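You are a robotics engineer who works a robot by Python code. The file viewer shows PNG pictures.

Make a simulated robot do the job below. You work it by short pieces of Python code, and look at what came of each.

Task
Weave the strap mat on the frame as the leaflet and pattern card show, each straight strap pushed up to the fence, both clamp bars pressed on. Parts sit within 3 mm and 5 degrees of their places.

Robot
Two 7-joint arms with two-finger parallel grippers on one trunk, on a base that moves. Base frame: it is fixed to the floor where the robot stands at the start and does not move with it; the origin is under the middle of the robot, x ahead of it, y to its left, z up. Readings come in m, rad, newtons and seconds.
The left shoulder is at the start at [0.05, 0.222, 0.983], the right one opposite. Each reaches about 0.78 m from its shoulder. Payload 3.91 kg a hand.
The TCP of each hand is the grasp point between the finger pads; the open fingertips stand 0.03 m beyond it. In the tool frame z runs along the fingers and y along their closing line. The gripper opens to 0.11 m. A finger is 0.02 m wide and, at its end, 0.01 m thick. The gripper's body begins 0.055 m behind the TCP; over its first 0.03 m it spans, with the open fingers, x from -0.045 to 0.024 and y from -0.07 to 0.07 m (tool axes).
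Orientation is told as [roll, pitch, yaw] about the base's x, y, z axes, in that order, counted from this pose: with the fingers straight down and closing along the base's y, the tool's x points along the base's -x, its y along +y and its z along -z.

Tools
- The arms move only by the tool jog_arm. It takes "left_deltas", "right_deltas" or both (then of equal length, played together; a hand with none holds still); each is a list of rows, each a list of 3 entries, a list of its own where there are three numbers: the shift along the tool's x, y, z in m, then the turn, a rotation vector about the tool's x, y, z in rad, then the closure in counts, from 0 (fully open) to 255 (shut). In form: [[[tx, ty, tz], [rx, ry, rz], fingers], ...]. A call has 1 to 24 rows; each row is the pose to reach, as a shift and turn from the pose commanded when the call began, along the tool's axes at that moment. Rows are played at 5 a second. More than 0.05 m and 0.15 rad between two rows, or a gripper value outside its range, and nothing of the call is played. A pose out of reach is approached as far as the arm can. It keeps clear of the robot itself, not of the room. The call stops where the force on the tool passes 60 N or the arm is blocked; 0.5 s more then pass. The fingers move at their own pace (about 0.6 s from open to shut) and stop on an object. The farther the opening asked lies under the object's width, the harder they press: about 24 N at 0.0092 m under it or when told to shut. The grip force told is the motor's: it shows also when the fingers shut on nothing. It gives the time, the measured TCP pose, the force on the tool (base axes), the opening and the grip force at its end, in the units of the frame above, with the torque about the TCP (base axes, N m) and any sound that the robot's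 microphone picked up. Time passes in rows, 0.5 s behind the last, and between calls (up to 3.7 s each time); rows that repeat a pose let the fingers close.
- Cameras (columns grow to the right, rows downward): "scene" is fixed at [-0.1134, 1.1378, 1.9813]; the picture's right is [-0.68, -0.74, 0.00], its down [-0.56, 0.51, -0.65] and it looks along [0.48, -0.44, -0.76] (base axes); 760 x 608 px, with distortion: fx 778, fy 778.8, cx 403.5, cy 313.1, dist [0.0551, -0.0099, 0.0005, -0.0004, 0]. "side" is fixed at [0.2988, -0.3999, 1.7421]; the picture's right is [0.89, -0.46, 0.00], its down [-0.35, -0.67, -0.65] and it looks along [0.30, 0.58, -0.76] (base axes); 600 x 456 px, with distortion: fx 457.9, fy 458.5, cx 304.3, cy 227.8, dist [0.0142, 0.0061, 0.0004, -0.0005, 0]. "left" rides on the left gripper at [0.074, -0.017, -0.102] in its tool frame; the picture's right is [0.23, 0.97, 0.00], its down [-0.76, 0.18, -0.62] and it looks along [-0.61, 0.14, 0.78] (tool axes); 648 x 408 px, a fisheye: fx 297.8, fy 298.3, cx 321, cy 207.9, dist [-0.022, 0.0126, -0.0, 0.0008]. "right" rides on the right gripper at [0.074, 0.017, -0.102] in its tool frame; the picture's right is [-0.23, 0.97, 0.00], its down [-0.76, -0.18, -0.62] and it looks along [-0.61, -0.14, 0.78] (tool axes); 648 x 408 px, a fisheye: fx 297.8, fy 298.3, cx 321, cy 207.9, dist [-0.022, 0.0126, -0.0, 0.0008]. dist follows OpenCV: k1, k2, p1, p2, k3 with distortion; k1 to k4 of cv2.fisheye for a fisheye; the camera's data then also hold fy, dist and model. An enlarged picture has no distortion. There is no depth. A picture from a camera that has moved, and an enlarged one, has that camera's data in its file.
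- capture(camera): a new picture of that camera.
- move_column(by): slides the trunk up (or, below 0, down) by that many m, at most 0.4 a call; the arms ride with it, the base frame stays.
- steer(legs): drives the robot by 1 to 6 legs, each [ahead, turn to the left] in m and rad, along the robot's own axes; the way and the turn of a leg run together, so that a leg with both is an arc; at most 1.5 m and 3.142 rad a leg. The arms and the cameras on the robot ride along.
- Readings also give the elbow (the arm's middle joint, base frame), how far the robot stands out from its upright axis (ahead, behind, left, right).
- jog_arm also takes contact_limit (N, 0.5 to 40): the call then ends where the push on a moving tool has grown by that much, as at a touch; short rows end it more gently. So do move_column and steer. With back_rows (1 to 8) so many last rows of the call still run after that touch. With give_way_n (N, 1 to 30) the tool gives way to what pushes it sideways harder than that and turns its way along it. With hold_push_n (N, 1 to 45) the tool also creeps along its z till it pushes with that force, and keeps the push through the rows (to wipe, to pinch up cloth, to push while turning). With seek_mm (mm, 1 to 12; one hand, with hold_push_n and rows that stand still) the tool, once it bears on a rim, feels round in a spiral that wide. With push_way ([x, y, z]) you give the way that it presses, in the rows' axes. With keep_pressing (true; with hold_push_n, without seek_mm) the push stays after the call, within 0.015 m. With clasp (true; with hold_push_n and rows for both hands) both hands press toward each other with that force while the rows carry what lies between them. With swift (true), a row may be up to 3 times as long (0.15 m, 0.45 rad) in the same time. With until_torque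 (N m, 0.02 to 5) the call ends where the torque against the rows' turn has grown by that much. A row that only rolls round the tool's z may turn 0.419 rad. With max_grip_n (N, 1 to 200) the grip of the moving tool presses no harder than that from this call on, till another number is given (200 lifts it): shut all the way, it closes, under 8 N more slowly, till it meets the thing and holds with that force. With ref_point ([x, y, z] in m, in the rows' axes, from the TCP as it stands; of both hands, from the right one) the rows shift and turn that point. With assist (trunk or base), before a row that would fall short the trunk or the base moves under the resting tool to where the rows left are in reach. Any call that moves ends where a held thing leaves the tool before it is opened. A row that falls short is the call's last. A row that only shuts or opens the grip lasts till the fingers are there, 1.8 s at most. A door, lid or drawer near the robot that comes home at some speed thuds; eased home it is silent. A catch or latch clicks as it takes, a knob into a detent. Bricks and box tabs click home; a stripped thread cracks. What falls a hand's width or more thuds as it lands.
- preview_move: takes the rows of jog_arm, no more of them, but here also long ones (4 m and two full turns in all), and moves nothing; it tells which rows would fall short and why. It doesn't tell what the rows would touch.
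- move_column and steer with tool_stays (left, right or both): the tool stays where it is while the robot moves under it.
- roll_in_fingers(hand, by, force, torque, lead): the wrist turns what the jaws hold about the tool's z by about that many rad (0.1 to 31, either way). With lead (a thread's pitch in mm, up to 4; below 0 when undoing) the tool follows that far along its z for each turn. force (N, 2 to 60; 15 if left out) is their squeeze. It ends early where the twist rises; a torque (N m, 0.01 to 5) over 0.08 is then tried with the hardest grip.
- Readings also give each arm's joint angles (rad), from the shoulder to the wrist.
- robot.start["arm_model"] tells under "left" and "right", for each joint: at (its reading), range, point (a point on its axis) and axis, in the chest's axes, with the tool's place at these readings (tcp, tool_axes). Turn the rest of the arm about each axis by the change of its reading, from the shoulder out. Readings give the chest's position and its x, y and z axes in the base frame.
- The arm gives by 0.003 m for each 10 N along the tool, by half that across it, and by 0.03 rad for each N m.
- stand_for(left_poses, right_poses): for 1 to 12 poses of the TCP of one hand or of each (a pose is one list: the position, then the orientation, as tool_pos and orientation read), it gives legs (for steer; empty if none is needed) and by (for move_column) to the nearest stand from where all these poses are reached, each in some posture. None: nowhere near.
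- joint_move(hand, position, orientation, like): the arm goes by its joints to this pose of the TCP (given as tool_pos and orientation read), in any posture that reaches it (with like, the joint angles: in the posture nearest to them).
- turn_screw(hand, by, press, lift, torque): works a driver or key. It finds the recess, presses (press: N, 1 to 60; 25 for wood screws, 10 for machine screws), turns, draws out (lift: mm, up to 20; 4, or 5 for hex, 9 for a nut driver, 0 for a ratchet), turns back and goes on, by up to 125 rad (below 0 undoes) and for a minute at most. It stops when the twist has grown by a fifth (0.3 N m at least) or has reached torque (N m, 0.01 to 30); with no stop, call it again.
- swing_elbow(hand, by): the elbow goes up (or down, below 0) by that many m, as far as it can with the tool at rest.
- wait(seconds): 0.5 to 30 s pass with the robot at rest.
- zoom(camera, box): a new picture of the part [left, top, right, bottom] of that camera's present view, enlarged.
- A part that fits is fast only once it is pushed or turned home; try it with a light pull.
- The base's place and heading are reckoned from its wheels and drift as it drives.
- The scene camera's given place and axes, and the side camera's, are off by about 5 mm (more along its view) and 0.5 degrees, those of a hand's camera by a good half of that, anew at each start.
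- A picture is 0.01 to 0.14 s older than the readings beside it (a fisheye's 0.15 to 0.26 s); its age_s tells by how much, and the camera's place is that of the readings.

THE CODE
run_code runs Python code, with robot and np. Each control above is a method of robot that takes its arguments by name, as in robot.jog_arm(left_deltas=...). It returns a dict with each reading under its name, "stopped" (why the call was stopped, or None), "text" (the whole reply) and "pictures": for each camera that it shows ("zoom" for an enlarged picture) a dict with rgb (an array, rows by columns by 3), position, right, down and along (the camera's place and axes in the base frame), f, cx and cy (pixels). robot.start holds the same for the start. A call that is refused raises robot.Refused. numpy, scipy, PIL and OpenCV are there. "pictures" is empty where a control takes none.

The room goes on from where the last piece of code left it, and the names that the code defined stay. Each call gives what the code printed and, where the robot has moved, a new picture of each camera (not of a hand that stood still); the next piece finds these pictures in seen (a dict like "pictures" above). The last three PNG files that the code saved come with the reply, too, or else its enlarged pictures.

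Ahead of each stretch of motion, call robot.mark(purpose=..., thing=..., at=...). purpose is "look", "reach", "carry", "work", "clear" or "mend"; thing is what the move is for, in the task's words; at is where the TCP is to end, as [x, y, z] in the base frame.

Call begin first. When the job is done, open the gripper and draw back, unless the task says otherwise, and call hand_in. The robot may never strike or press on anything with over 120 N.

Request:
begin()

```text
The code runs in /workdir/runs/start0.
time: 0.0
left_tool_pos: [0.2717, 0.3391, 1.0685]
left_orientation: [0.001, -0.001, 0.002]
left_contact_force: [0.2, 0.0, 0.4]
left_torque: [0.03, -0.01, 0.0]
left_opening: 0.1097
left_grip_force: 0.0
left_joint angles: [0.258, 2.238, 0.316, 1.906, 2.414, -1.827, 0.473]
left_elbow: [0.0182, 0.4519, 1.1716]
right_tool_pos: [0.4035, 0.0113, 1.0799]
right_orientation: [-0.001, 0.001, 0.0]
right_contact_force: [0.8, 0.0, -0.4]
right_torque: [-0.02, 0.0, -0.01]
right_opening: 0.11
right_grip_force: 0.0
right_joint angles: [2.105, 0.084, -1.33, 1.169, -1.15, 2.011, -1.894]
right_elbow: [0.3062, -0.2275, 1.1396]
trunk travel left (down, up): [-0.225, 0.257]
robot x, y, heading: [0.0018, 0.0006, 0.0]
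stands out: [0.448, 0.293, 0.526, 0.296]
chest position: [0.0001, 0.001, 0.9832]
chest axes: [[1.0, 0.0, 0.0], [0.0, 1.0, 0.0], [0.0, 0.0, 1.0]]
at 0 s; pictures: scene, right, left, side
```

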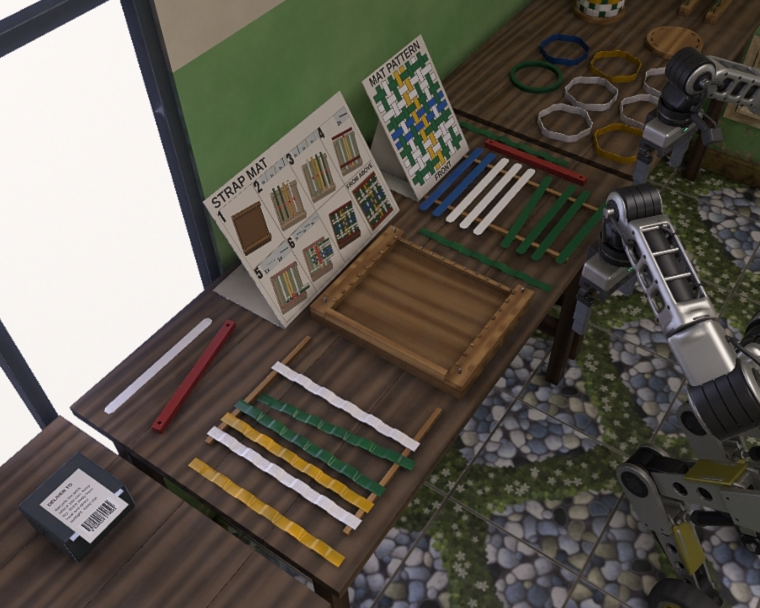

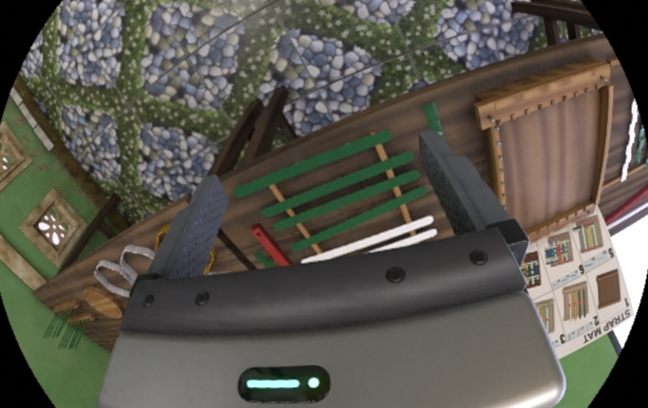

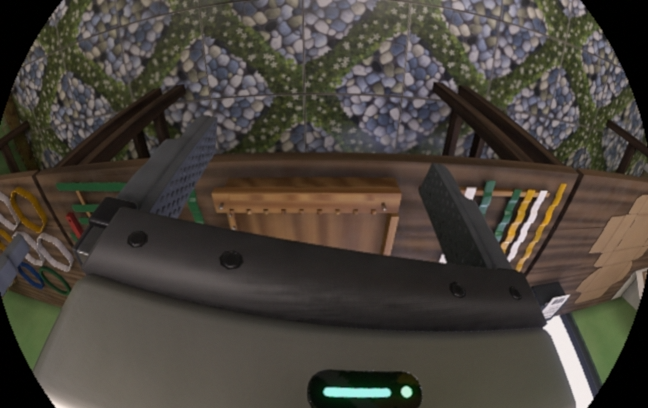

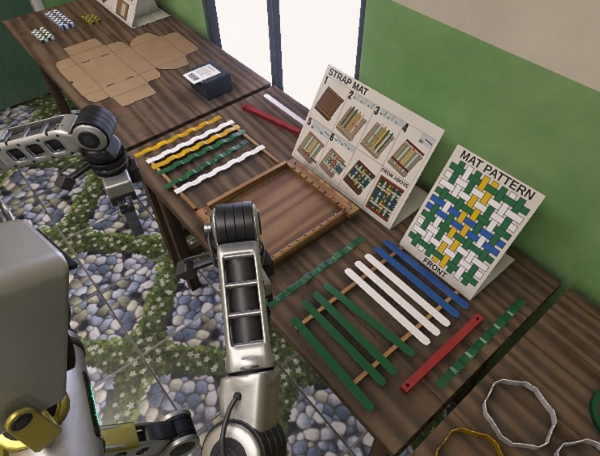

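```python
from PIL import Image
import cv2
def sv(p,name):
    Image.fromarray(np.asarray(p['rgb']).astype(np.uint8)).save(name)
r=robot.zoom(camera='scene',box=[195,85,405,335]); sv(r['pictures']['zoom'],'a.png'); print(r['text'])
r=robot.zoom(camera='side',box=[285,60,450,235]); sv(r['pictures']['zoom'],'b.png')
r=robot.zoom(camera='side',box=[395,140,555,305]); sv(r['pictures']['zoom'],'c.png')
print({k:v for k,v in r['pictures']['zoom'].items() if k!='rgb'}, r['pictures']['zoom']['rgb'].shape)
print(robot.start.keys())
```

```text
2.44 times; it has an f, cx and cy of its own
{'position': array([ 0.2988, -0.3999,  1.7421]), 'right': array([ 0.8882, -0.4594,  0.    ]), 'down': array([-0.3484, -0.6736, -0.6519]), 'along': array([ 0.2995,  0.579 , -0.7583]), 'f': 1260.3, 'cx': -168.5, 'cy': 241.2, 'age_s': 0.137} (453, 600, 3)
dict_keys(['stopped', 'text', 'time', 'left_tool_pos', 'left_orientation', 'left_contact_force', 'left_torque', 'left_opening', 'left_grip_force', 'left_joint angles', 'left_elbow', 'right_tool_pos', 'right_orientation', 'right_contact_force', 'right_torque', 'right_opening', 'right_grip_force', 'right_joint angles', 'right_elbow', 'trunk travel left (down, up)', 'robot x, y, heading', 'stands out', 'chest position', 'chest axes', 'pictures', 'arm_model'])
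at 0 s; pictures: a.png, b.png, c.png
```

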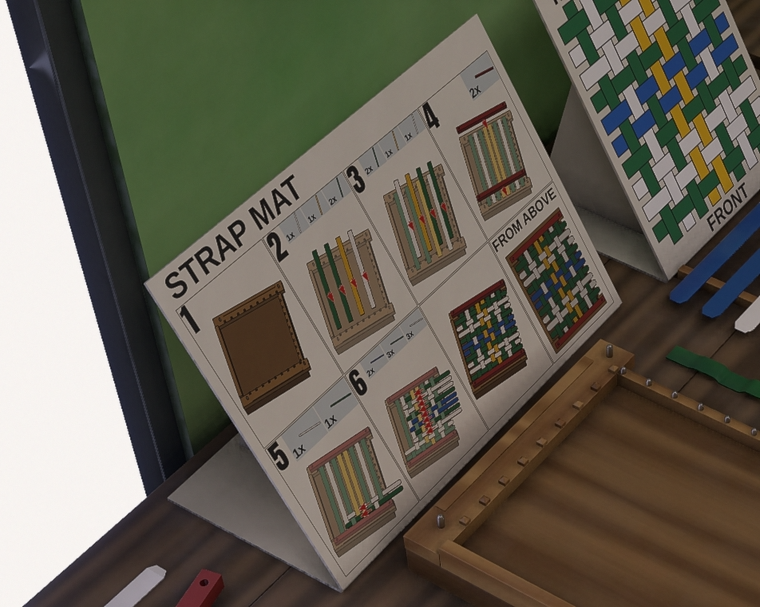

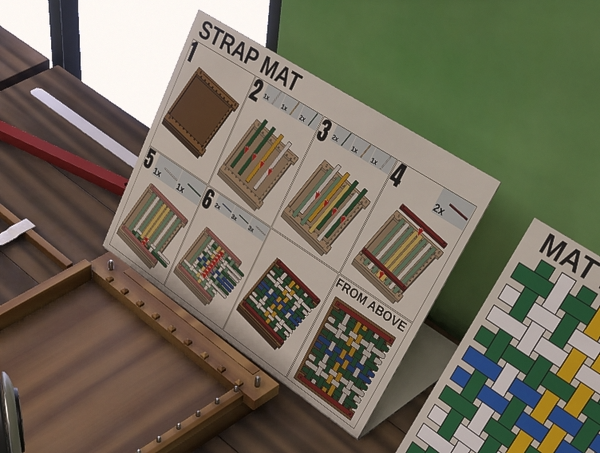

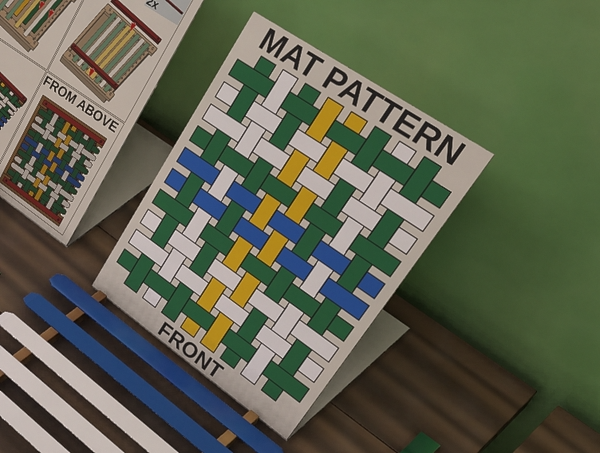

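```python
def Z(cam,box):
    return robot.zoom(camera=cam,box=[int(round(b)) for b in box])['pictures']['zoom']
def ray(p,u,v):
    d=np.array(p['along'])+np.array(p['right'])*(u-p['cx'])/p['f']+np.array(p['down'])*(v-p['cy'])/p['f']
    return d/np.linalg.norm(d)
def proj(p,X):
    X=np.asarray(X,float)-p['position']
    z=X@p['along']
    return np.stack([p['cx']+p['f']*(X@p['right'])/z,p['cy']+p['f']*(X@p['down'])/z],-1)
def onz(p,u,v,z):
    d=ray(p,u,v); o=np.array(p['position']); return o+d*(z-o[2])/d[2]
def tri(obs):
    A=np.zeros((3,3));b=np.zeros(3)
    for p,u,v in obs:
        d=ray(p,u,v);M=np.eye(3)-np.outer(d,d);A+=M;b+=M@p['position']
    X=np.linalg.solve(A,b)
    return X,[np.round(proj(p,X)-[u,v],1) for p,u,v in obs]
pa=Z('scene',[195,85,405,335]); pb=Z('side',[285,60,450,235]); pc=Z('side',[395,140,555,305])
for a,b in [((145,283),(199,10)),((477,15),(500,182)),((622,303),(359,437)),((343,590),(104,247))]:
    print(tri([(pa,*a),(pb,*b)]))
print({k:v for k,v in robot.start['pictures']['scene'].items() if k!='rgb'})
print({k:v for k,v in robot.start['pictures']['left'].items() if k!='rgb'})
print({k:v for k,v in pa.items() if k!='rgb'})
print(robot.start['arm_model'])
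```

```text
(array([0.93442441, 0.67384116, 1.03184649]), [array([-0.5, -0.7]), array([-0.2,  0.3])])
(array([1.03738936, 0.26570248, 1.03195042]), [array([-0.4, -0.5]), array([-0.3,  0.3])])
(array([0.8927358 , 0.22801369, 0.77051449]), [array([-0.7, -0.8]), array([-0.6,  0.6])])
(array([0.78888932, 0.63569319, 0.76826187]), [array([-0.7, -0.8]), array([-0.4,  0.4])])
{'position': array([-0.1134,  1.1378,  1.9813]), 'right': array([-0.6759, -0.737 ,  0.    ]), 'down': array([-0.5587,  0.5123, -0.6522]), 'along': array([ 0.4807, -0.4408, -0.758 ]), 'f': 778.0, 'cx': 403.5, 'cy': 313.1, 'fy': 778.8, 'dist': array([ 0.0551, -0.0099,  0.0005, -0.0004,  0.    ]), 'model': 'radial', 'age_s': 0.121}
{'position': array([0.1978, 0.3213, 1.1703]), 'right': array([-0.2317,  0.9728,  0.001 ]), 'down': array([0.7597, 0.1803, 0.6249]), 'along': array([ 0.6077,  0.1456, -0.7807]), 'f': 297.8, 'cx': 321.0, 'cy': 207.9, 'fy': 298.3, 'dist': array([-0.022 ,  0.0126, -0.    ,  0.0008]), 'model': 'fisheye', 'age_s': 0.208}
{'position': array([-0.1134,  1.1378,  1.9813]), 'right': array([-0.6759, -0.737 ,  0.    ]), 'down': array([-0.5587,  0.5123, -0.6522]), 'along': array([ 0.4807, -0.4408, -0.758 ]), 'f': 1897.7, 'cx': 631.3, 'cy': 553.3, 'age_s': 0.121}
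{'left': {'at': [0.25883, 2.23838, 0.31503, 1.90538, 2.41309, -1.82806, 0.47246], 'range': [[-1.15192, 2.96706], [-0.40143, 2.56563], [-2.56563, 2.56563], [0.03491, 2.51327], [-2.86234, 2.86234], [-2.00713, 2.00713], [-3.00197, 3.00197]], 'point': [[0.05, 0.1578, 0.0], [0.05, 0.2222, 0.0], [0.0359, 0.2924, 0.0534], [0.02, 0.4521, 0.1877], [0.102, 0.4252, 0.2257], [0.2707, 0.3392, 0.2757], [0.2708, 0.3393, 0.2207]], 'axis': [[0.0, -1.0, 0.0], [0.9667, 0.0, 0.256], [0.1585, -0.7854, -0.5984], [0.4907, 0.5886, -0.6425], [-0.8613, 0.4391, -0.2555], [-0.4539, -0.8911, -0.0015], [-0.0016, -0.0008, 1.0]], 'slides': [False, False, False, False, False, False, False], 'tcp': [0.271, 0.3394, 0.0857], 'tool_axes': [[-1.0, -0.0013, -0.0016], [-0.0013, 1.0, 0.0008], [0.0016, 0.0008, -1.0]]}, 'right': {'at': [2.10417, 0.0836, -1.32942, 1.16972, -1.14965, 2.00992, -1.89403], 'range': [[-1.15192, 2.96706], [-0.40143, 2.56563], [-2.56563, 2.56563], [0.03491, 2.51327], [-2.86234, 2.86234], [-2.00713, 2.00713], [-3.00197, 3.00197]], 'point': [[0.05, -0.1578, 0.0], [0.05, -0.2222, 0.0], [0.1266, -0.2297, 0.0452], [0.3043, -0.2277, 0.1557], [0.347, -0.1577, 0.2023], [0.4033, 0.0104, 0.2856], [0.4033, 0.0104, 0.2306]], 'axis': [[0.0, -1.0, 0.0], [0.5085, 0.0, -0.8611], [0.8581, -0.0835, 0.5067], [-0.5109, -0.2381, 0.826], [0.2874, 0.8582, 0.4252], [-0.9482, 0.3176, 0.0], [0.0001, 0.0, -1.0]], 'slides': [False, False, False, False, False, False, False], 'tcp': [0.4033, 0.0104, 0.0956], 'tool_axes': [[-1.0, -0.0001, -0.0001], [-0.0001, 1.0, 0.0], [0.0001, 0.0, -1.0]]}}
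at 0 s; pictures: 005_zoom.png, 006_zoom.png, 007_zoom.png
```

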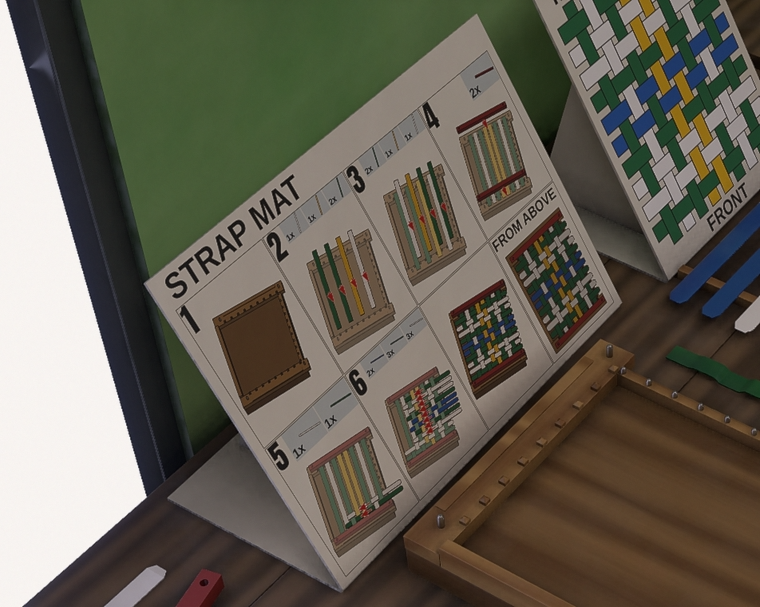

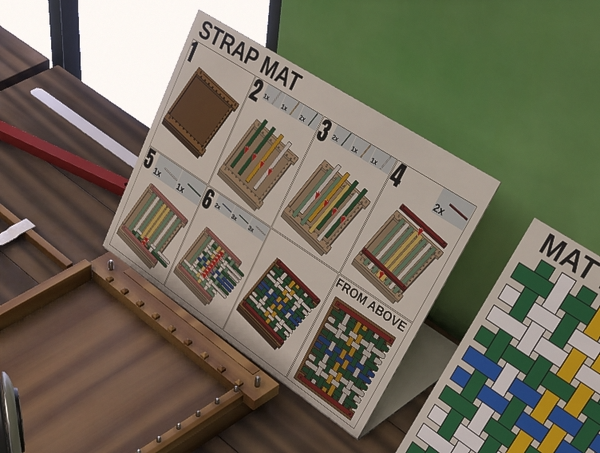

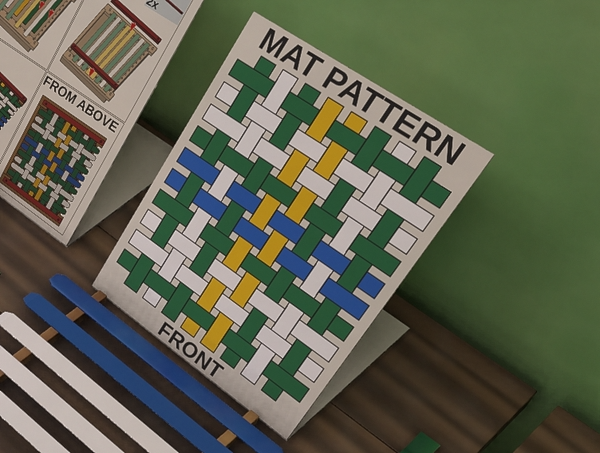

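```python
def proj_raw(p,X):
    X=np.asarray(X,float)-p['position']
    x=(X@p['right'])/(X@p['along']); y=(X@p['down'])/(X@p['along'])
    D=p['dist']
    if p['model']=='radial':
        r2=x*x+y*y; k=1+D[0]*r2+D[1]*r2*r2+D[4]*r2**3
        xd=x*k+2*D[2]*x*y+D[3]*(r2+2*x*x); yd=y*k+D[2]*(r2+2*y*y)+2*D[3]*x*y
    else:
        a=X@p['right'];b=X@p['down'];c=X@p['along']
        rr=np.sqrt(a*a+b*b)+1e-12; th=np.arctan2(rr,c)
        td=th*(1+D[0]*th**2+D[1]*th**4+D[2]*th**6+D[3]*th**8)
        xd=a/rr*td; yd=b/rr*td
    return np.stack([p['cx']+p['f']*xd,p['cy']+p['fy']*yd],-1)
RAW={c:robot.start['pictures'][c] for c in ['scene','side']}
SZ={'scene':(760,608),'side':(600,456),'left':(648,408),'right':(648,408)}
def tiles(cam,pts,zf=6.0,raw=None):
    raw=raw or RAW[cam]
    uv=proj_raw(raw,pts).reshape(-1,2); W,H=SZ[cam]
    l,t=np.maximum(uv.min(0)-2,0); r,b=np.minimum(uv.max(0)+2,[W,H])
    w,h=W/zf,H/zf
    nx=max(1,int(np.ceil((r-l-w)/(w*0.85)))+1); ny=max(1,int(np.ceil((b-t-h)/(h*0.85)))+1)
    out=[]
    for x0 in (np.linspace(l,r-w,nx) if nx>1 else [(l+r-w)/2]):
        for y0 in (np.linspace(t,b-h,ny) if ny>1 else [(t+b-h)/2]):
            x0=min(max(x0,0),W-w-0.5); y0=min(max(y0,0),H-h-0.5)
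            out.append(Z(cam,[x0,y0,x0+w,y0+h]))
    return out
def render(T,P):
    acc=np.zeros(P.shape[:2]+(3,),np.float32); ws=np.zeros(P.shape[:2],np.float32)
    for p in T:
        uv=proj(p,P).astype(np.float32); H,W=p['rgb'].shape[:2]
        w=np.clip(np.minimum(np.minimum(uv[...,0],W-1-uv[...,0]),np.minimum(uv[...,1],H-1-uv[...,1])),0,40).astype(np.float32)
        im=cv2.remap(np.asarray(p['rgb']).astype(np.float32),uv[...,0],uv[...,1],cv2.INTER_CUBIC)
        acc+=im*w[...,None]; ws+=w
    return np.clip(acc/np.maximum(ws,1e-6)[...,None],0,255).astype(np.uint8)
def quad(o,a,b,W,H):
    s,t=np.meshgrid(np.linspace(0,1,W),np.linspace(0,1,H))
    return np.asarray(o)+s[...,None]*np.asarray(a)+t[...,None]*np.asarray(b)
A=np.array([0.9344,0.6738,1.0318]);B=np.array([1.0374,0.2657,1.0319]);C=np.array([0.7889,0.6357,0.7683])
P=quad(A,B-A,C-A,1600,1150)
Ts=tiles('scene',P[::50,::50]); Td=tiles('side',P[::50,::50]); print(len(Ts),len(Td))
def gam(im,g=0.75): return (255*(im/255.)**g).astype(np.uint8)
Ls=gam(render(Ts,P)); Ld=gam(render(Td,P))
Image.fromarray(Ls).save('a.png'); Image.fromarray(Ld).save('b.png')
pc2=Z('scene',[350,25,480,205]); sv(pc2,'c.png')
```

```text
6 6
at 0 s; pictures: a.png, b.png, c.png
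```

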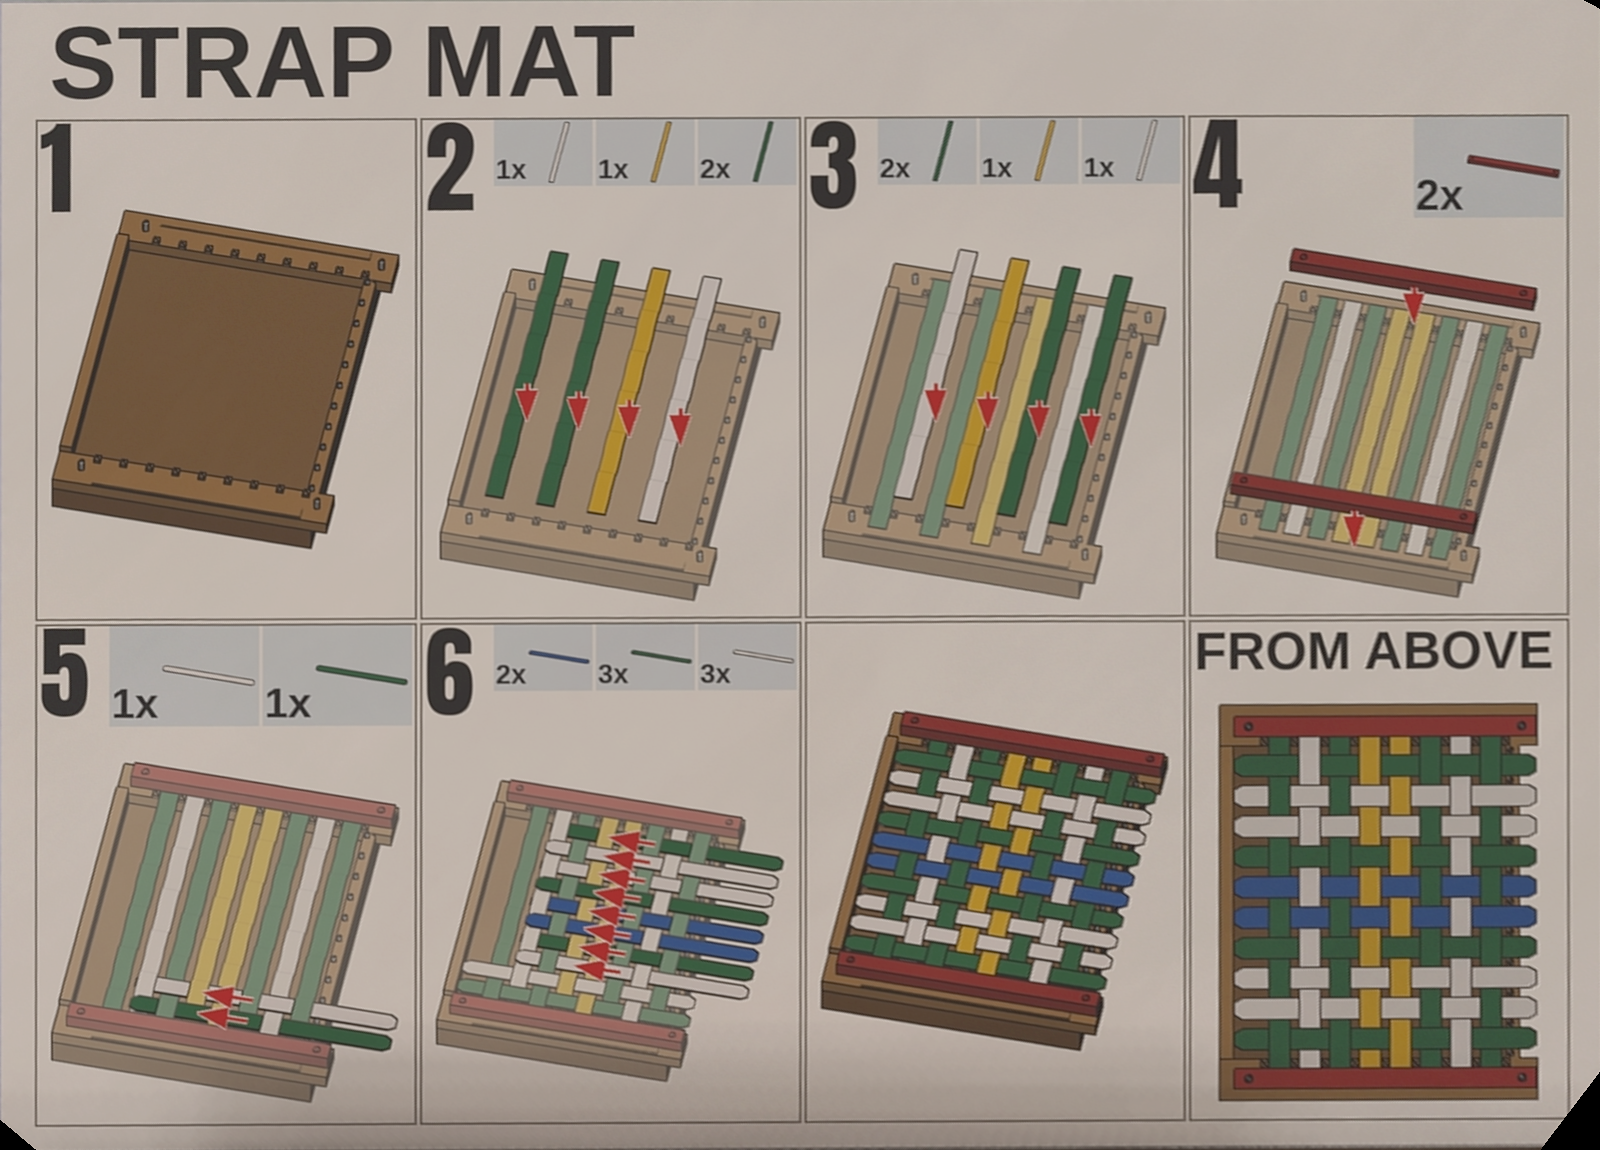

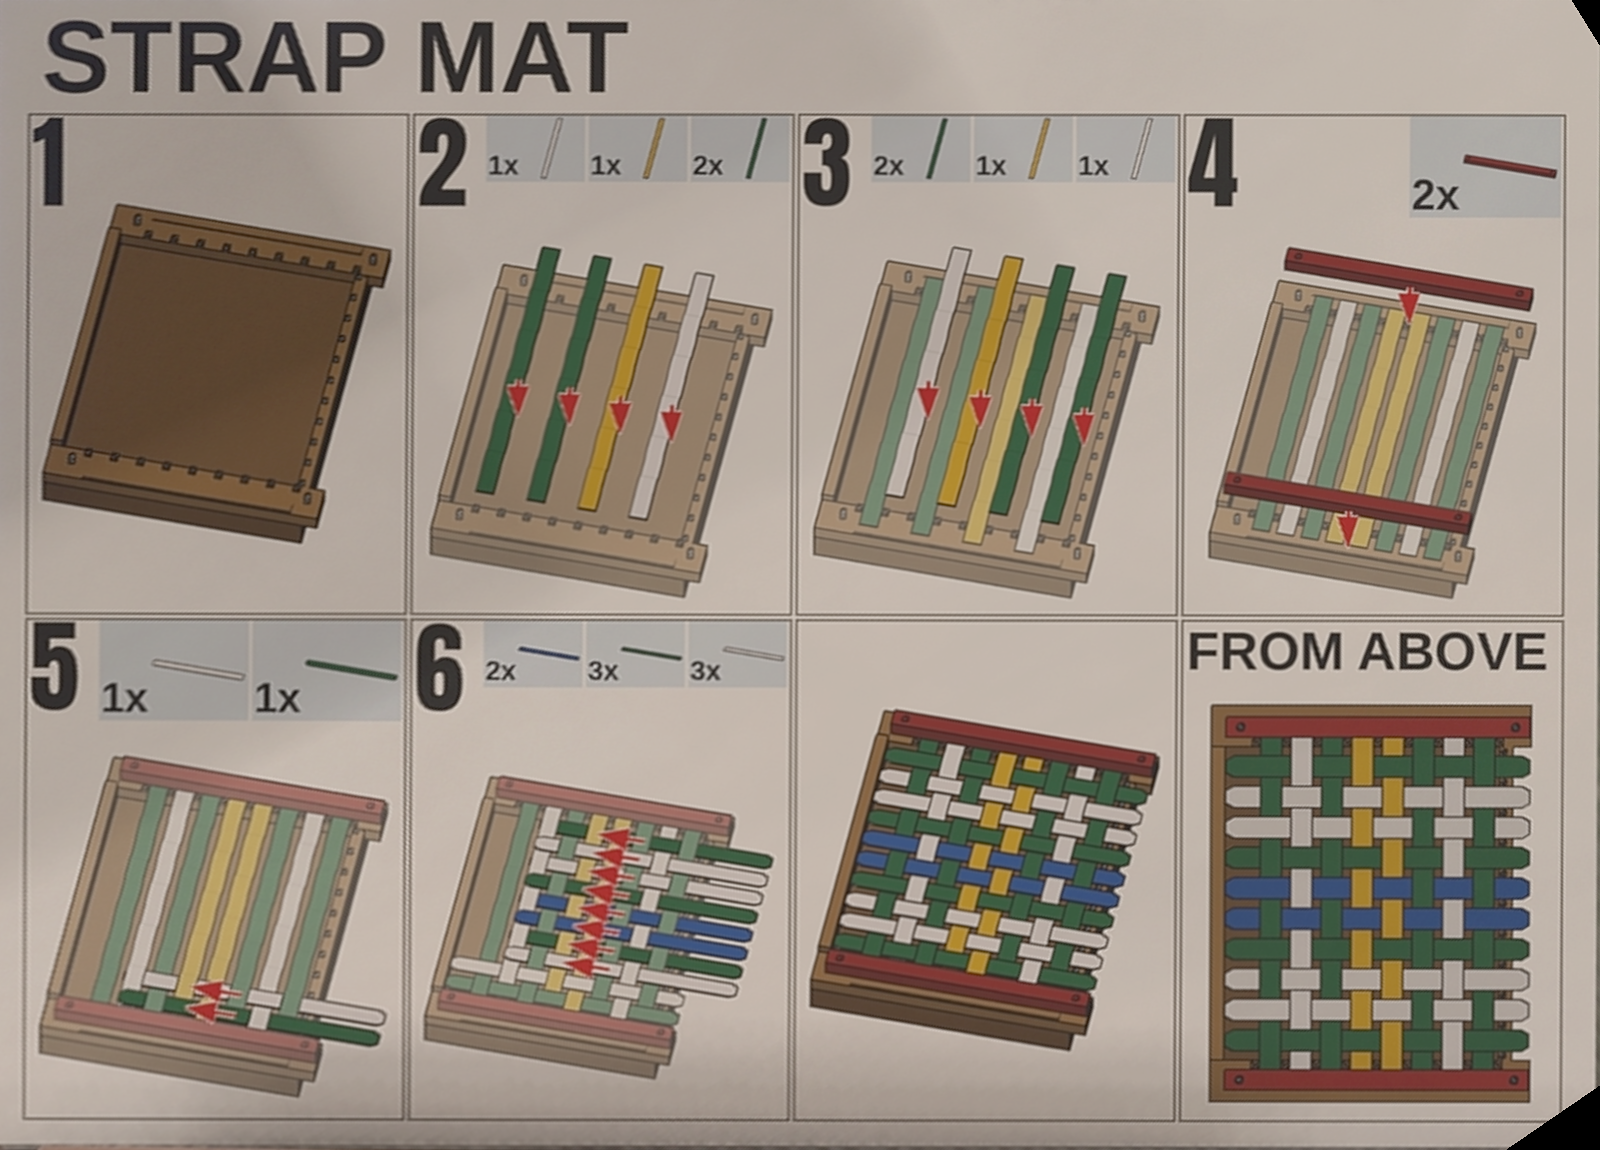

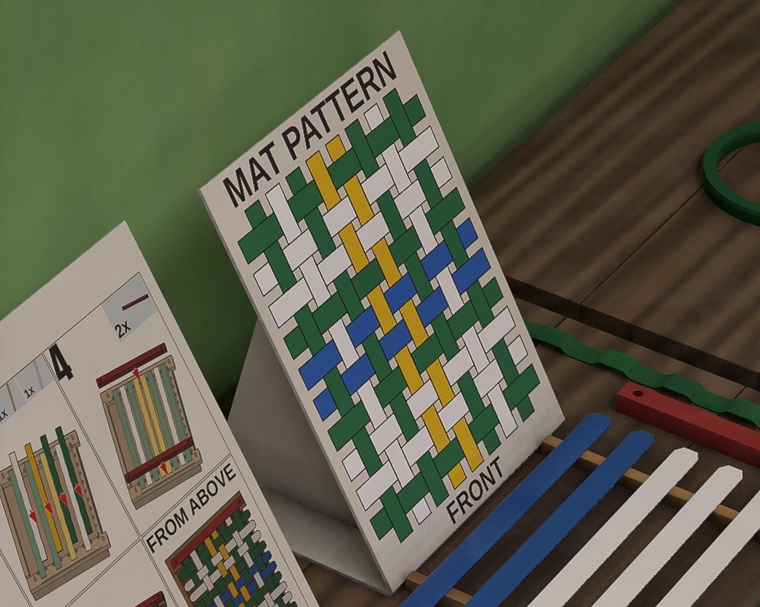

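```python
cs=[]
for a,b in [((199,188),(253,12)),((400,31),(494,154)),((564,419),(286,439)),((392,593),(94,286))]:
    X,e=tri([(pc2,*a),(pc,*b)]); print(X,e); cs.append(X)
P=quad(cs[0],cs[1]-cs[0],cs[3]-cs[0],800,1120)
im=gam(render(tiles('side',P[::40,::40]),P)); Image.fromarray(im).save('a.png')
def grid(x0,x1,y0,y1,z,res):
    # image: up = +x, left = +y
    xs=np.arange(x1,x0,-res); ys=np.arange(y1,y0,-res)
    Y,X=np.meshgrid(ys,xs); return np.stack([X,Y,np.full_like(X,z)],-1)
P=grid(0.3,1.05,-0.4,1.15,0.775,0.001)
TS=tiles('scene',P[::25,::25],zf=4); TD=tiles('side',P[::25,::25],zf=4); print(len(TS),len(TD))
Image.fromarray(gam(render(TS,P))).save('b.png'); Image.fromarray(gam(render(TD,P))).save('c.png')
```

```text
[1.03223199 0.20853855 1.03237425] [array([0.6, 1.3]), array([ 0.7, -0.9])]
[ 1.08646852 -0.01715164  1.03140037] [array([-0.2, -0.1]), array([-0.,  0.])]
[ 0.93946882 -0.05163402  0.76911758] [array([1.2, 1.5]), array([ 1.2, -1.2])]
[0.88708588 0.17248565 0.7683918 ] [array([-0.1, -0. ]), array([ 0., -0.])]
20 16
at 0 s; pictures: a.png, b.png, c.png
```

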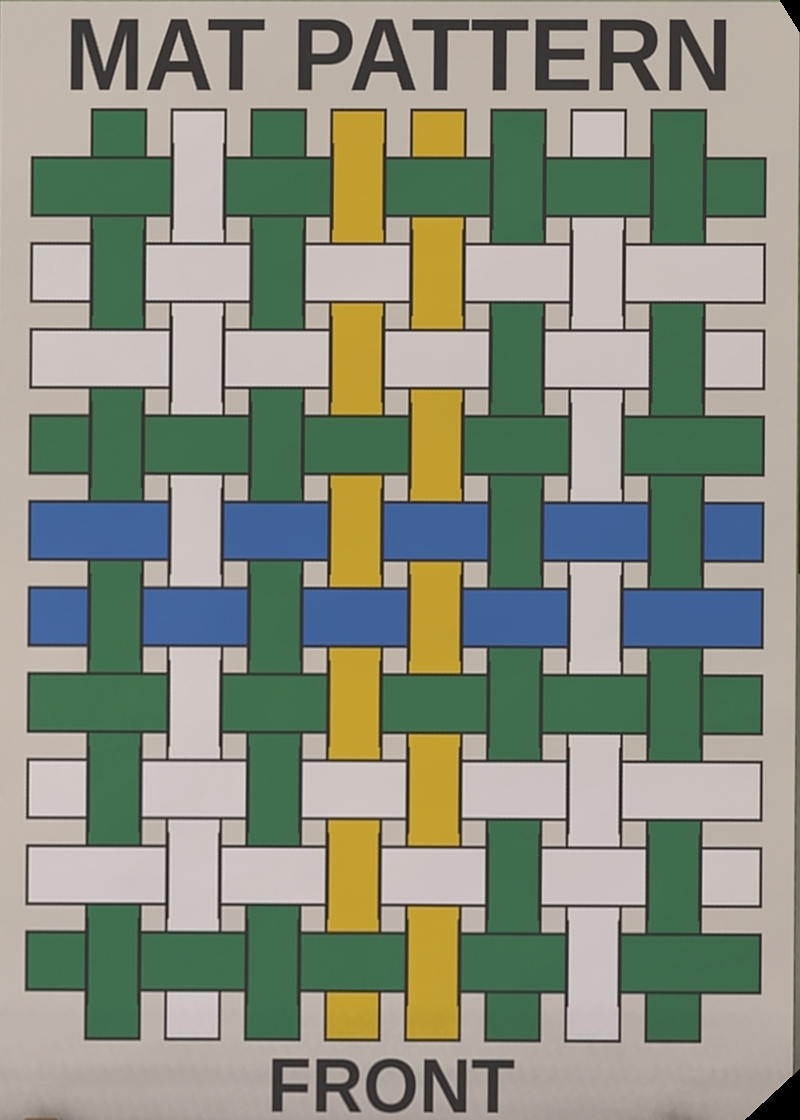

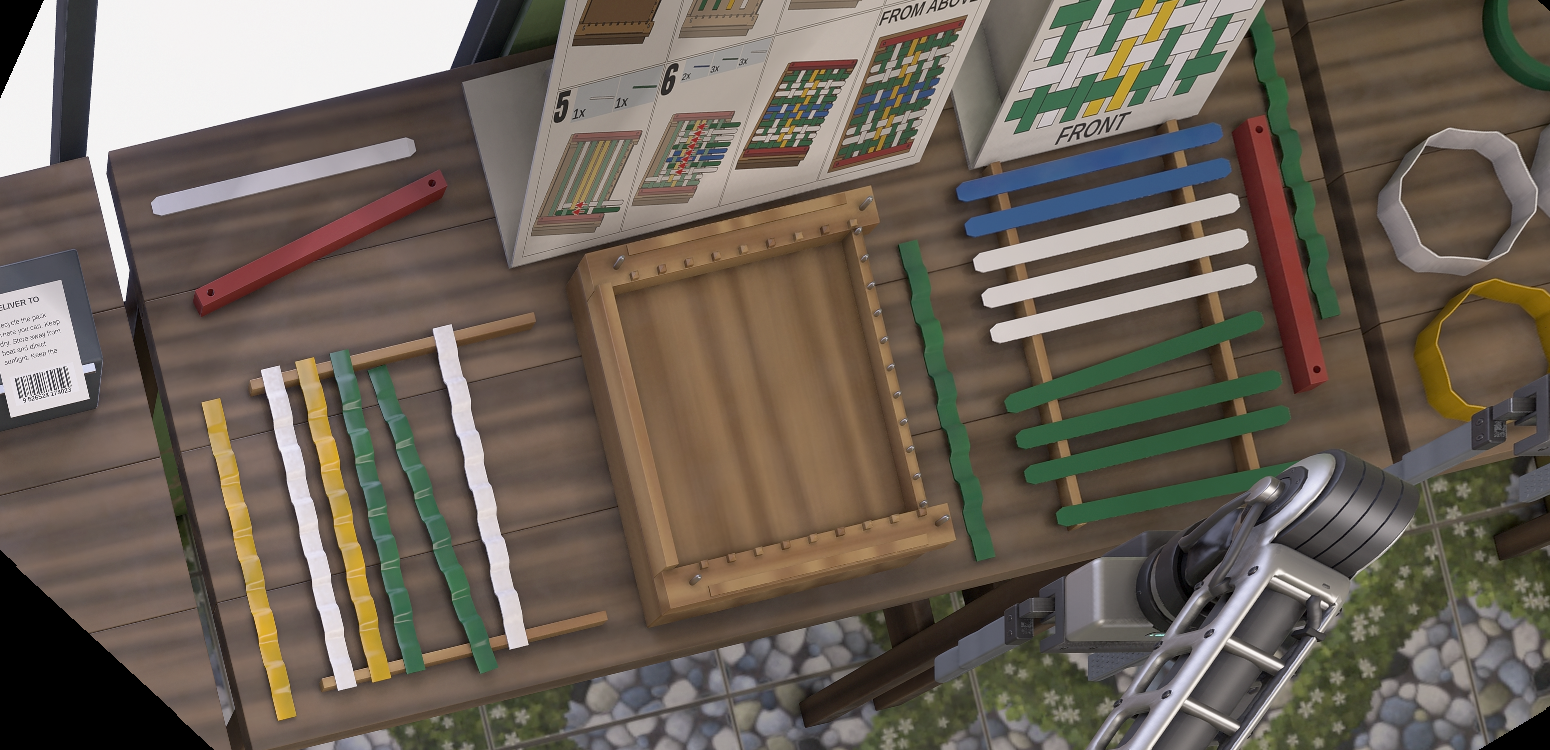

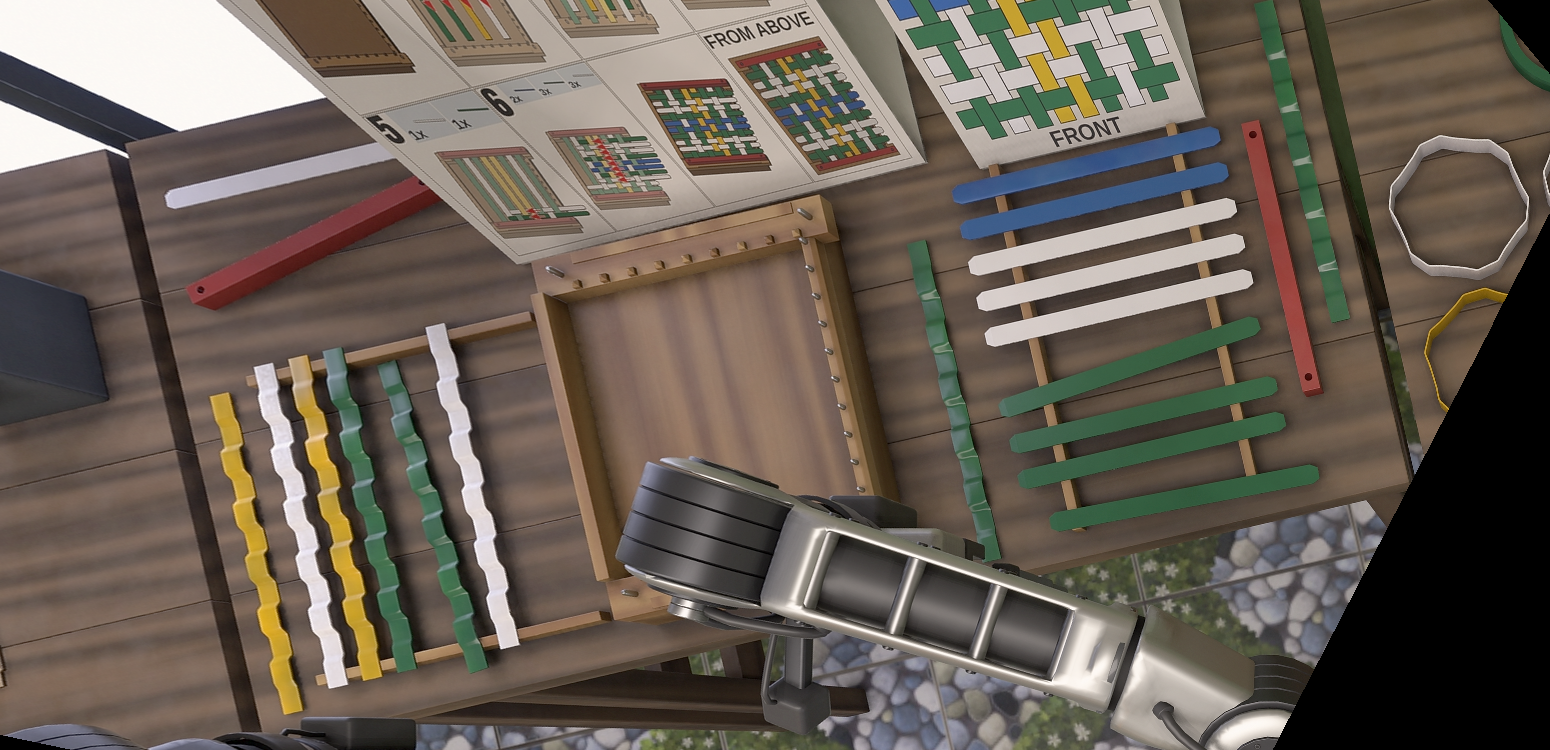

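```python
f1=Z('scene',[300,270,427,371]); f2=Z('scene',[350,215,477,316]); f3=Z('scene',[420,270,547,371]); f4=Z('scene',[400,310,527,411])
sv(f1,'a.png'); sv(f2,'b.png'); sv(f3,'c.png')
```

```text
at 0 s; pictures: a.png, b.png, c.png
```

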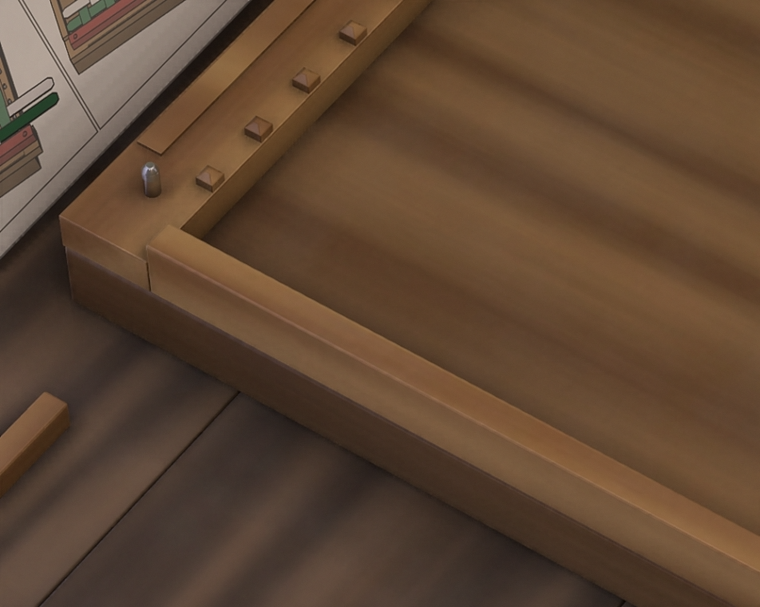

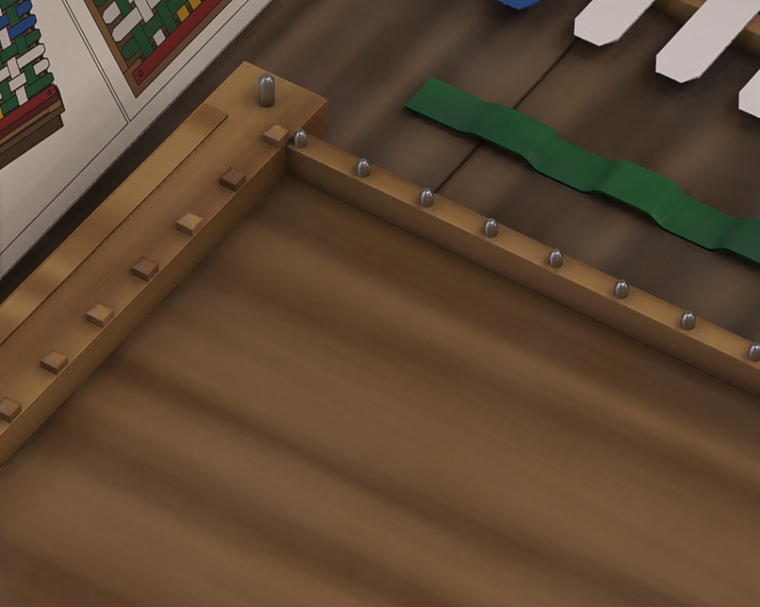

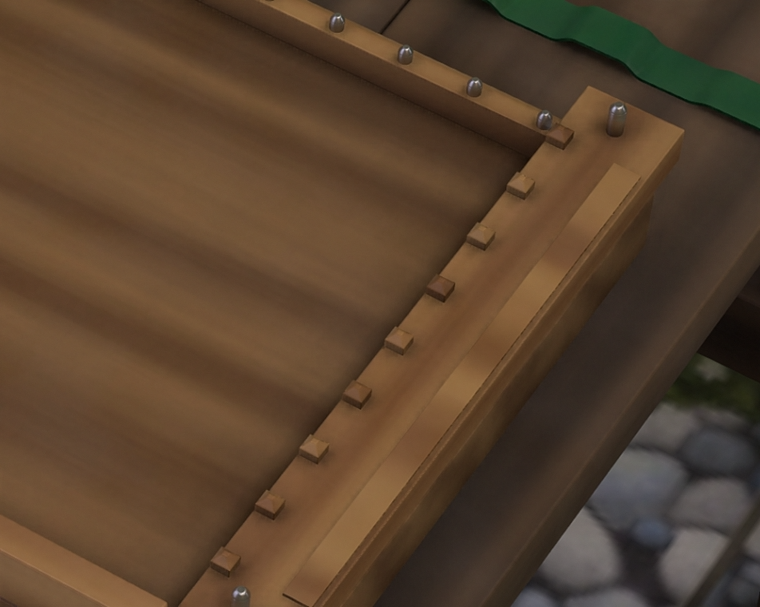

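```python
g1=Z('side',[262,150,362,226]); g2=Z('side',[265,195,365,271]); g3=Z('side',[185,160,285,236])
sv(g1,'a.png'); sv(g2,'b.png'); sv(f4,'c.png')
```

```text
at 0 s; pictures: a.png, b.png, c.png
```

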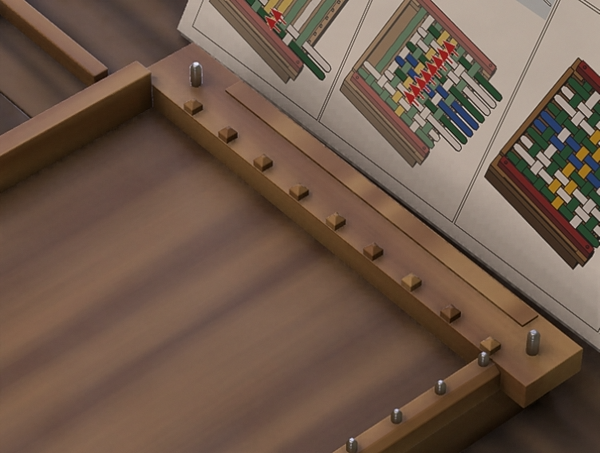

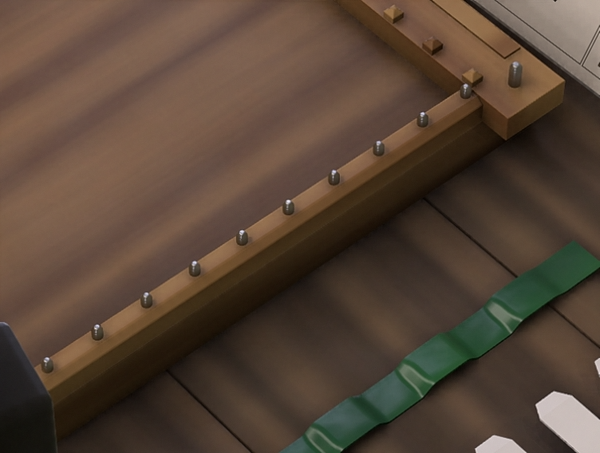

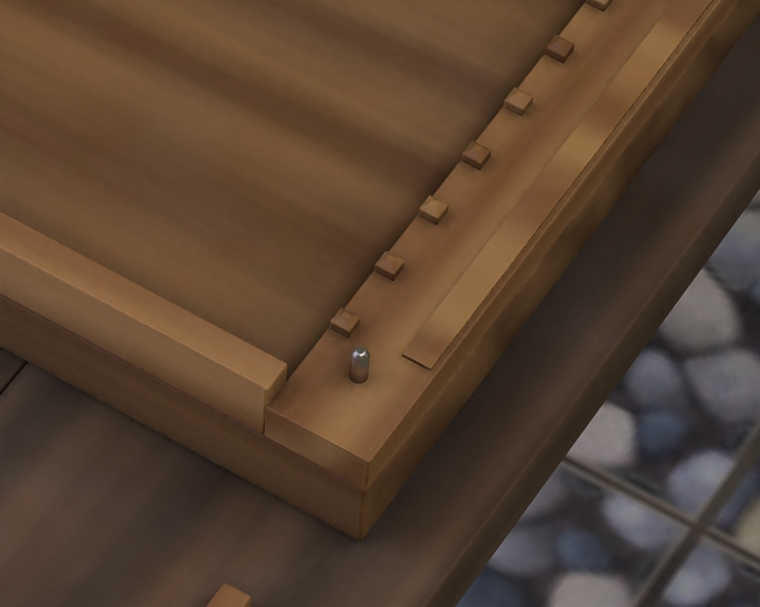

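```python
np.set_printoptions(precision=4,suppress=True,linewidth=160)
pts={
'dowBL_top':[(f1,150.5,166),(g1,196,64.5)],
'dowBL_bot':[(f1,152.5,191),(g1,196.5,83)],
'dowBR_top':[(f2,266.5,77),(g1,534,332)],
'dowBR_bot':[(f2,266.5,102),(g1,532.5,351)],
'cornerBRout':[(f2,246,61),(g1,582,347)],
'cornerBRin':[(f2,328,100),(g1,526,386)],
'cornerBL':[(f1,60,216),(g1,192,43)],
'stopL_in':[(f1,161,151),(g1,225,90)],
'stopR_in':[(f2,228,114),(g1,525,324)],
'fence_in':[(f1,168,225),(g1,151,68)],
'fence_out':[(f1,146,247),(g1,137,61)],
'tooth0':[(f1,209,171),(g1,193,101)],
'tooth1':[(f1,258,122),(g1,228,129)],
'tooth8':[(f2,276,129),(g1,490,339)],
'pin10':[(f2,301,132),(g2,466,86)],
'pin9':[(f2,363.5,161),(g2,423,114)],
'pin4':[(f2,688.5,313),(g2,195,263.5)],
'pin1':[(f3,475,80),(g2,47.5,360)],
'floorBR':[(f2,286,172),(g1,480,375)],
}
M={}
for k,o in pts.items():
    M[k],e=tri(o); print(k,M[k],e)
d=M['dowBL_bot']-M['dowBR_bot']; print(np.linalg.norm(d),np.degrees(np.arctan2(-d[0],d[1])))
d=M['pin10']-M['pin4']; print(np.linalg.norm(d),np.degrees(np.arctan2(d[1],d[0])))
```

```text
dowBL_top [0.7576 0.5517 0.8231] [array([-1.4, -1.4]), array([-0.7,  0.7])]
dowBL_bot [0.7578 0.552  0.8106] [array([-1.3, -1.4]), array([-0.7,  0.7])]
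dowBR_top [0.8138 0.3137 0.8231] [array([0.1, 0.2]), array([ 0.3, -0.3])]
dowBR_bot [0.8141 0.3135 0.8104] [array([0.2, 0.4]), array([ 0.4, -0.4])]
cornerBRout [0.8354 0.3047 0.8108] [array([-0.3, -0.2]), array([ 0., -0.])]
cornerBRin [0.8    0.2961 0.8101] [array([0.1, 0.2]), array([ 0.3, -0.3])]
cornerBL [0.7701 0.5815 0.81  ] [array([-0.9, -0.9]), array([-0.4,  0.4])]
stopL_in [0.7681 0.5394 0.8121] [array([-0.2, -0.1]), array([ 0.1, -0.1])]
stopR_in [0.8186 0.3287 0.8116] [array([-0.8, -0.8]), array([-0.4,  0.5])]
fence_in [0.7366 0.5623 0.8202] [array([-3.3, -3.5]), array([-1.9,  2.1])]
fence_out [0.7344 0.5729 0.8183] [array([-1.6, -1.7]), array([-0.9,  0.9])]
tooth0 [0.7476 0.5351 0.816 ] [array([-0.9, -0.9]), array([-0.4,  0.4])]
tooth1 [0.7539 0.5087 0.8158] [array([-1., -1.]), array([-0.5,  0.5])]
tooth8 [0.797  0.3245 0.8162] [array([-0.2, -0.2]), array([ 0. , -0.1])]
pin10 [0.7903 0.3183 0.8153] [array([0.1, 0.2]), array([ 0.3, -0.3])]
pin9 [0.7638 0.3121 0.8156] [array([0.2, 0.3]), array([ 0.4, -0.4])]
pin4 [0.6312 0.2808 0.8162] [array([1., 1.]), array([ 0.9, -0.9])]
pin1 [0.5516 0.262  0.8166] [array([1.2, 1.1]), array([ 1.1, -1. ])]
floorBR [0.7928 0.323  0.7959] [array([1.1, 1.4]), array([ 1.1, -1.2])]
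0.2450014803144637 13.290822163838452
0.16346620755308383 13.26964818524543
at 0 s; pictures: none, as the robot has not moved
```

```python
w1=Z('scene',[330,400,457,501]); w2=Z('scene',[180,350,307,451]); w3=Z('scene',[270,470,397,571])
sv(w1,'a.png'); sv(w2,'b.png'); sv(w3,'c.png')
```

```text
at 0 s; pictures: a.png, b.png, c.png
```

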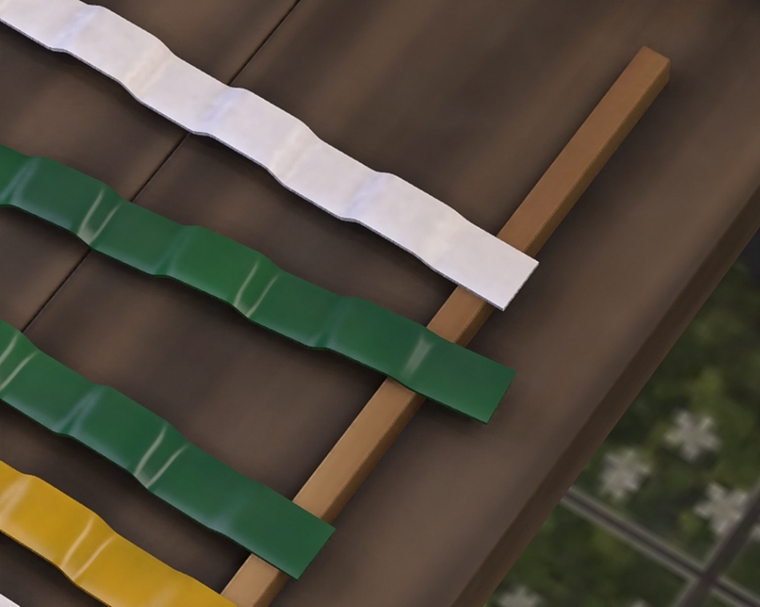

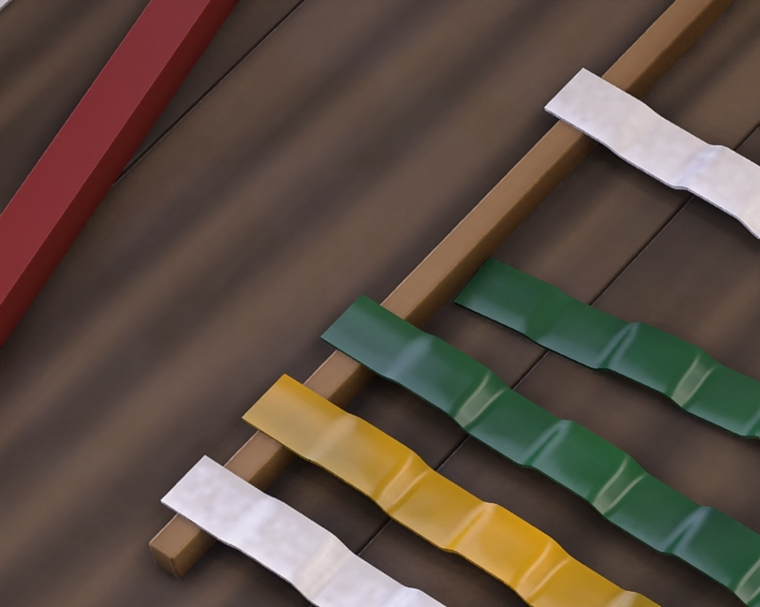

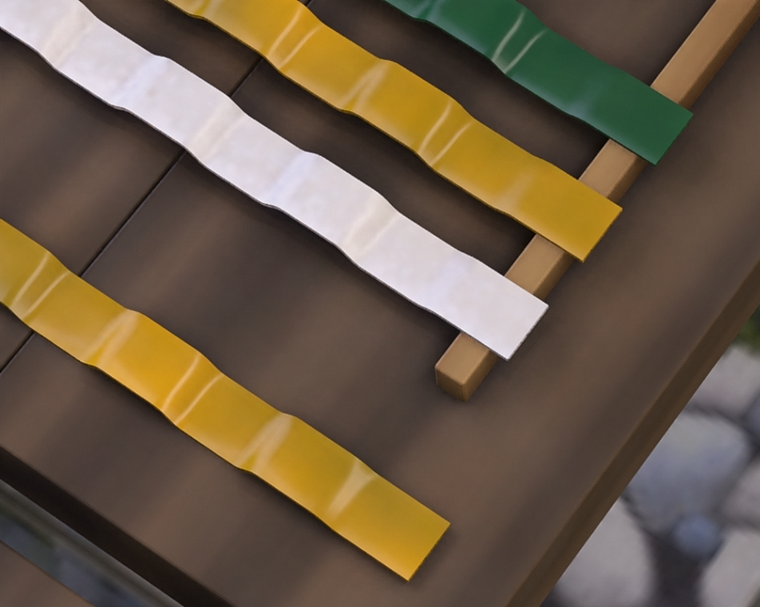

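```python
x1=Z('side',[125,125,225,201]); x2=Z('side',[180,105,280,181]); x3=Z('side',[270,232,370,308])
sv(x1,'a.png'); sv(x2,'b.png'); sv(x3,'c.png')
```

```text
at 0 s; pictures: a.png, b.png, c.png
```

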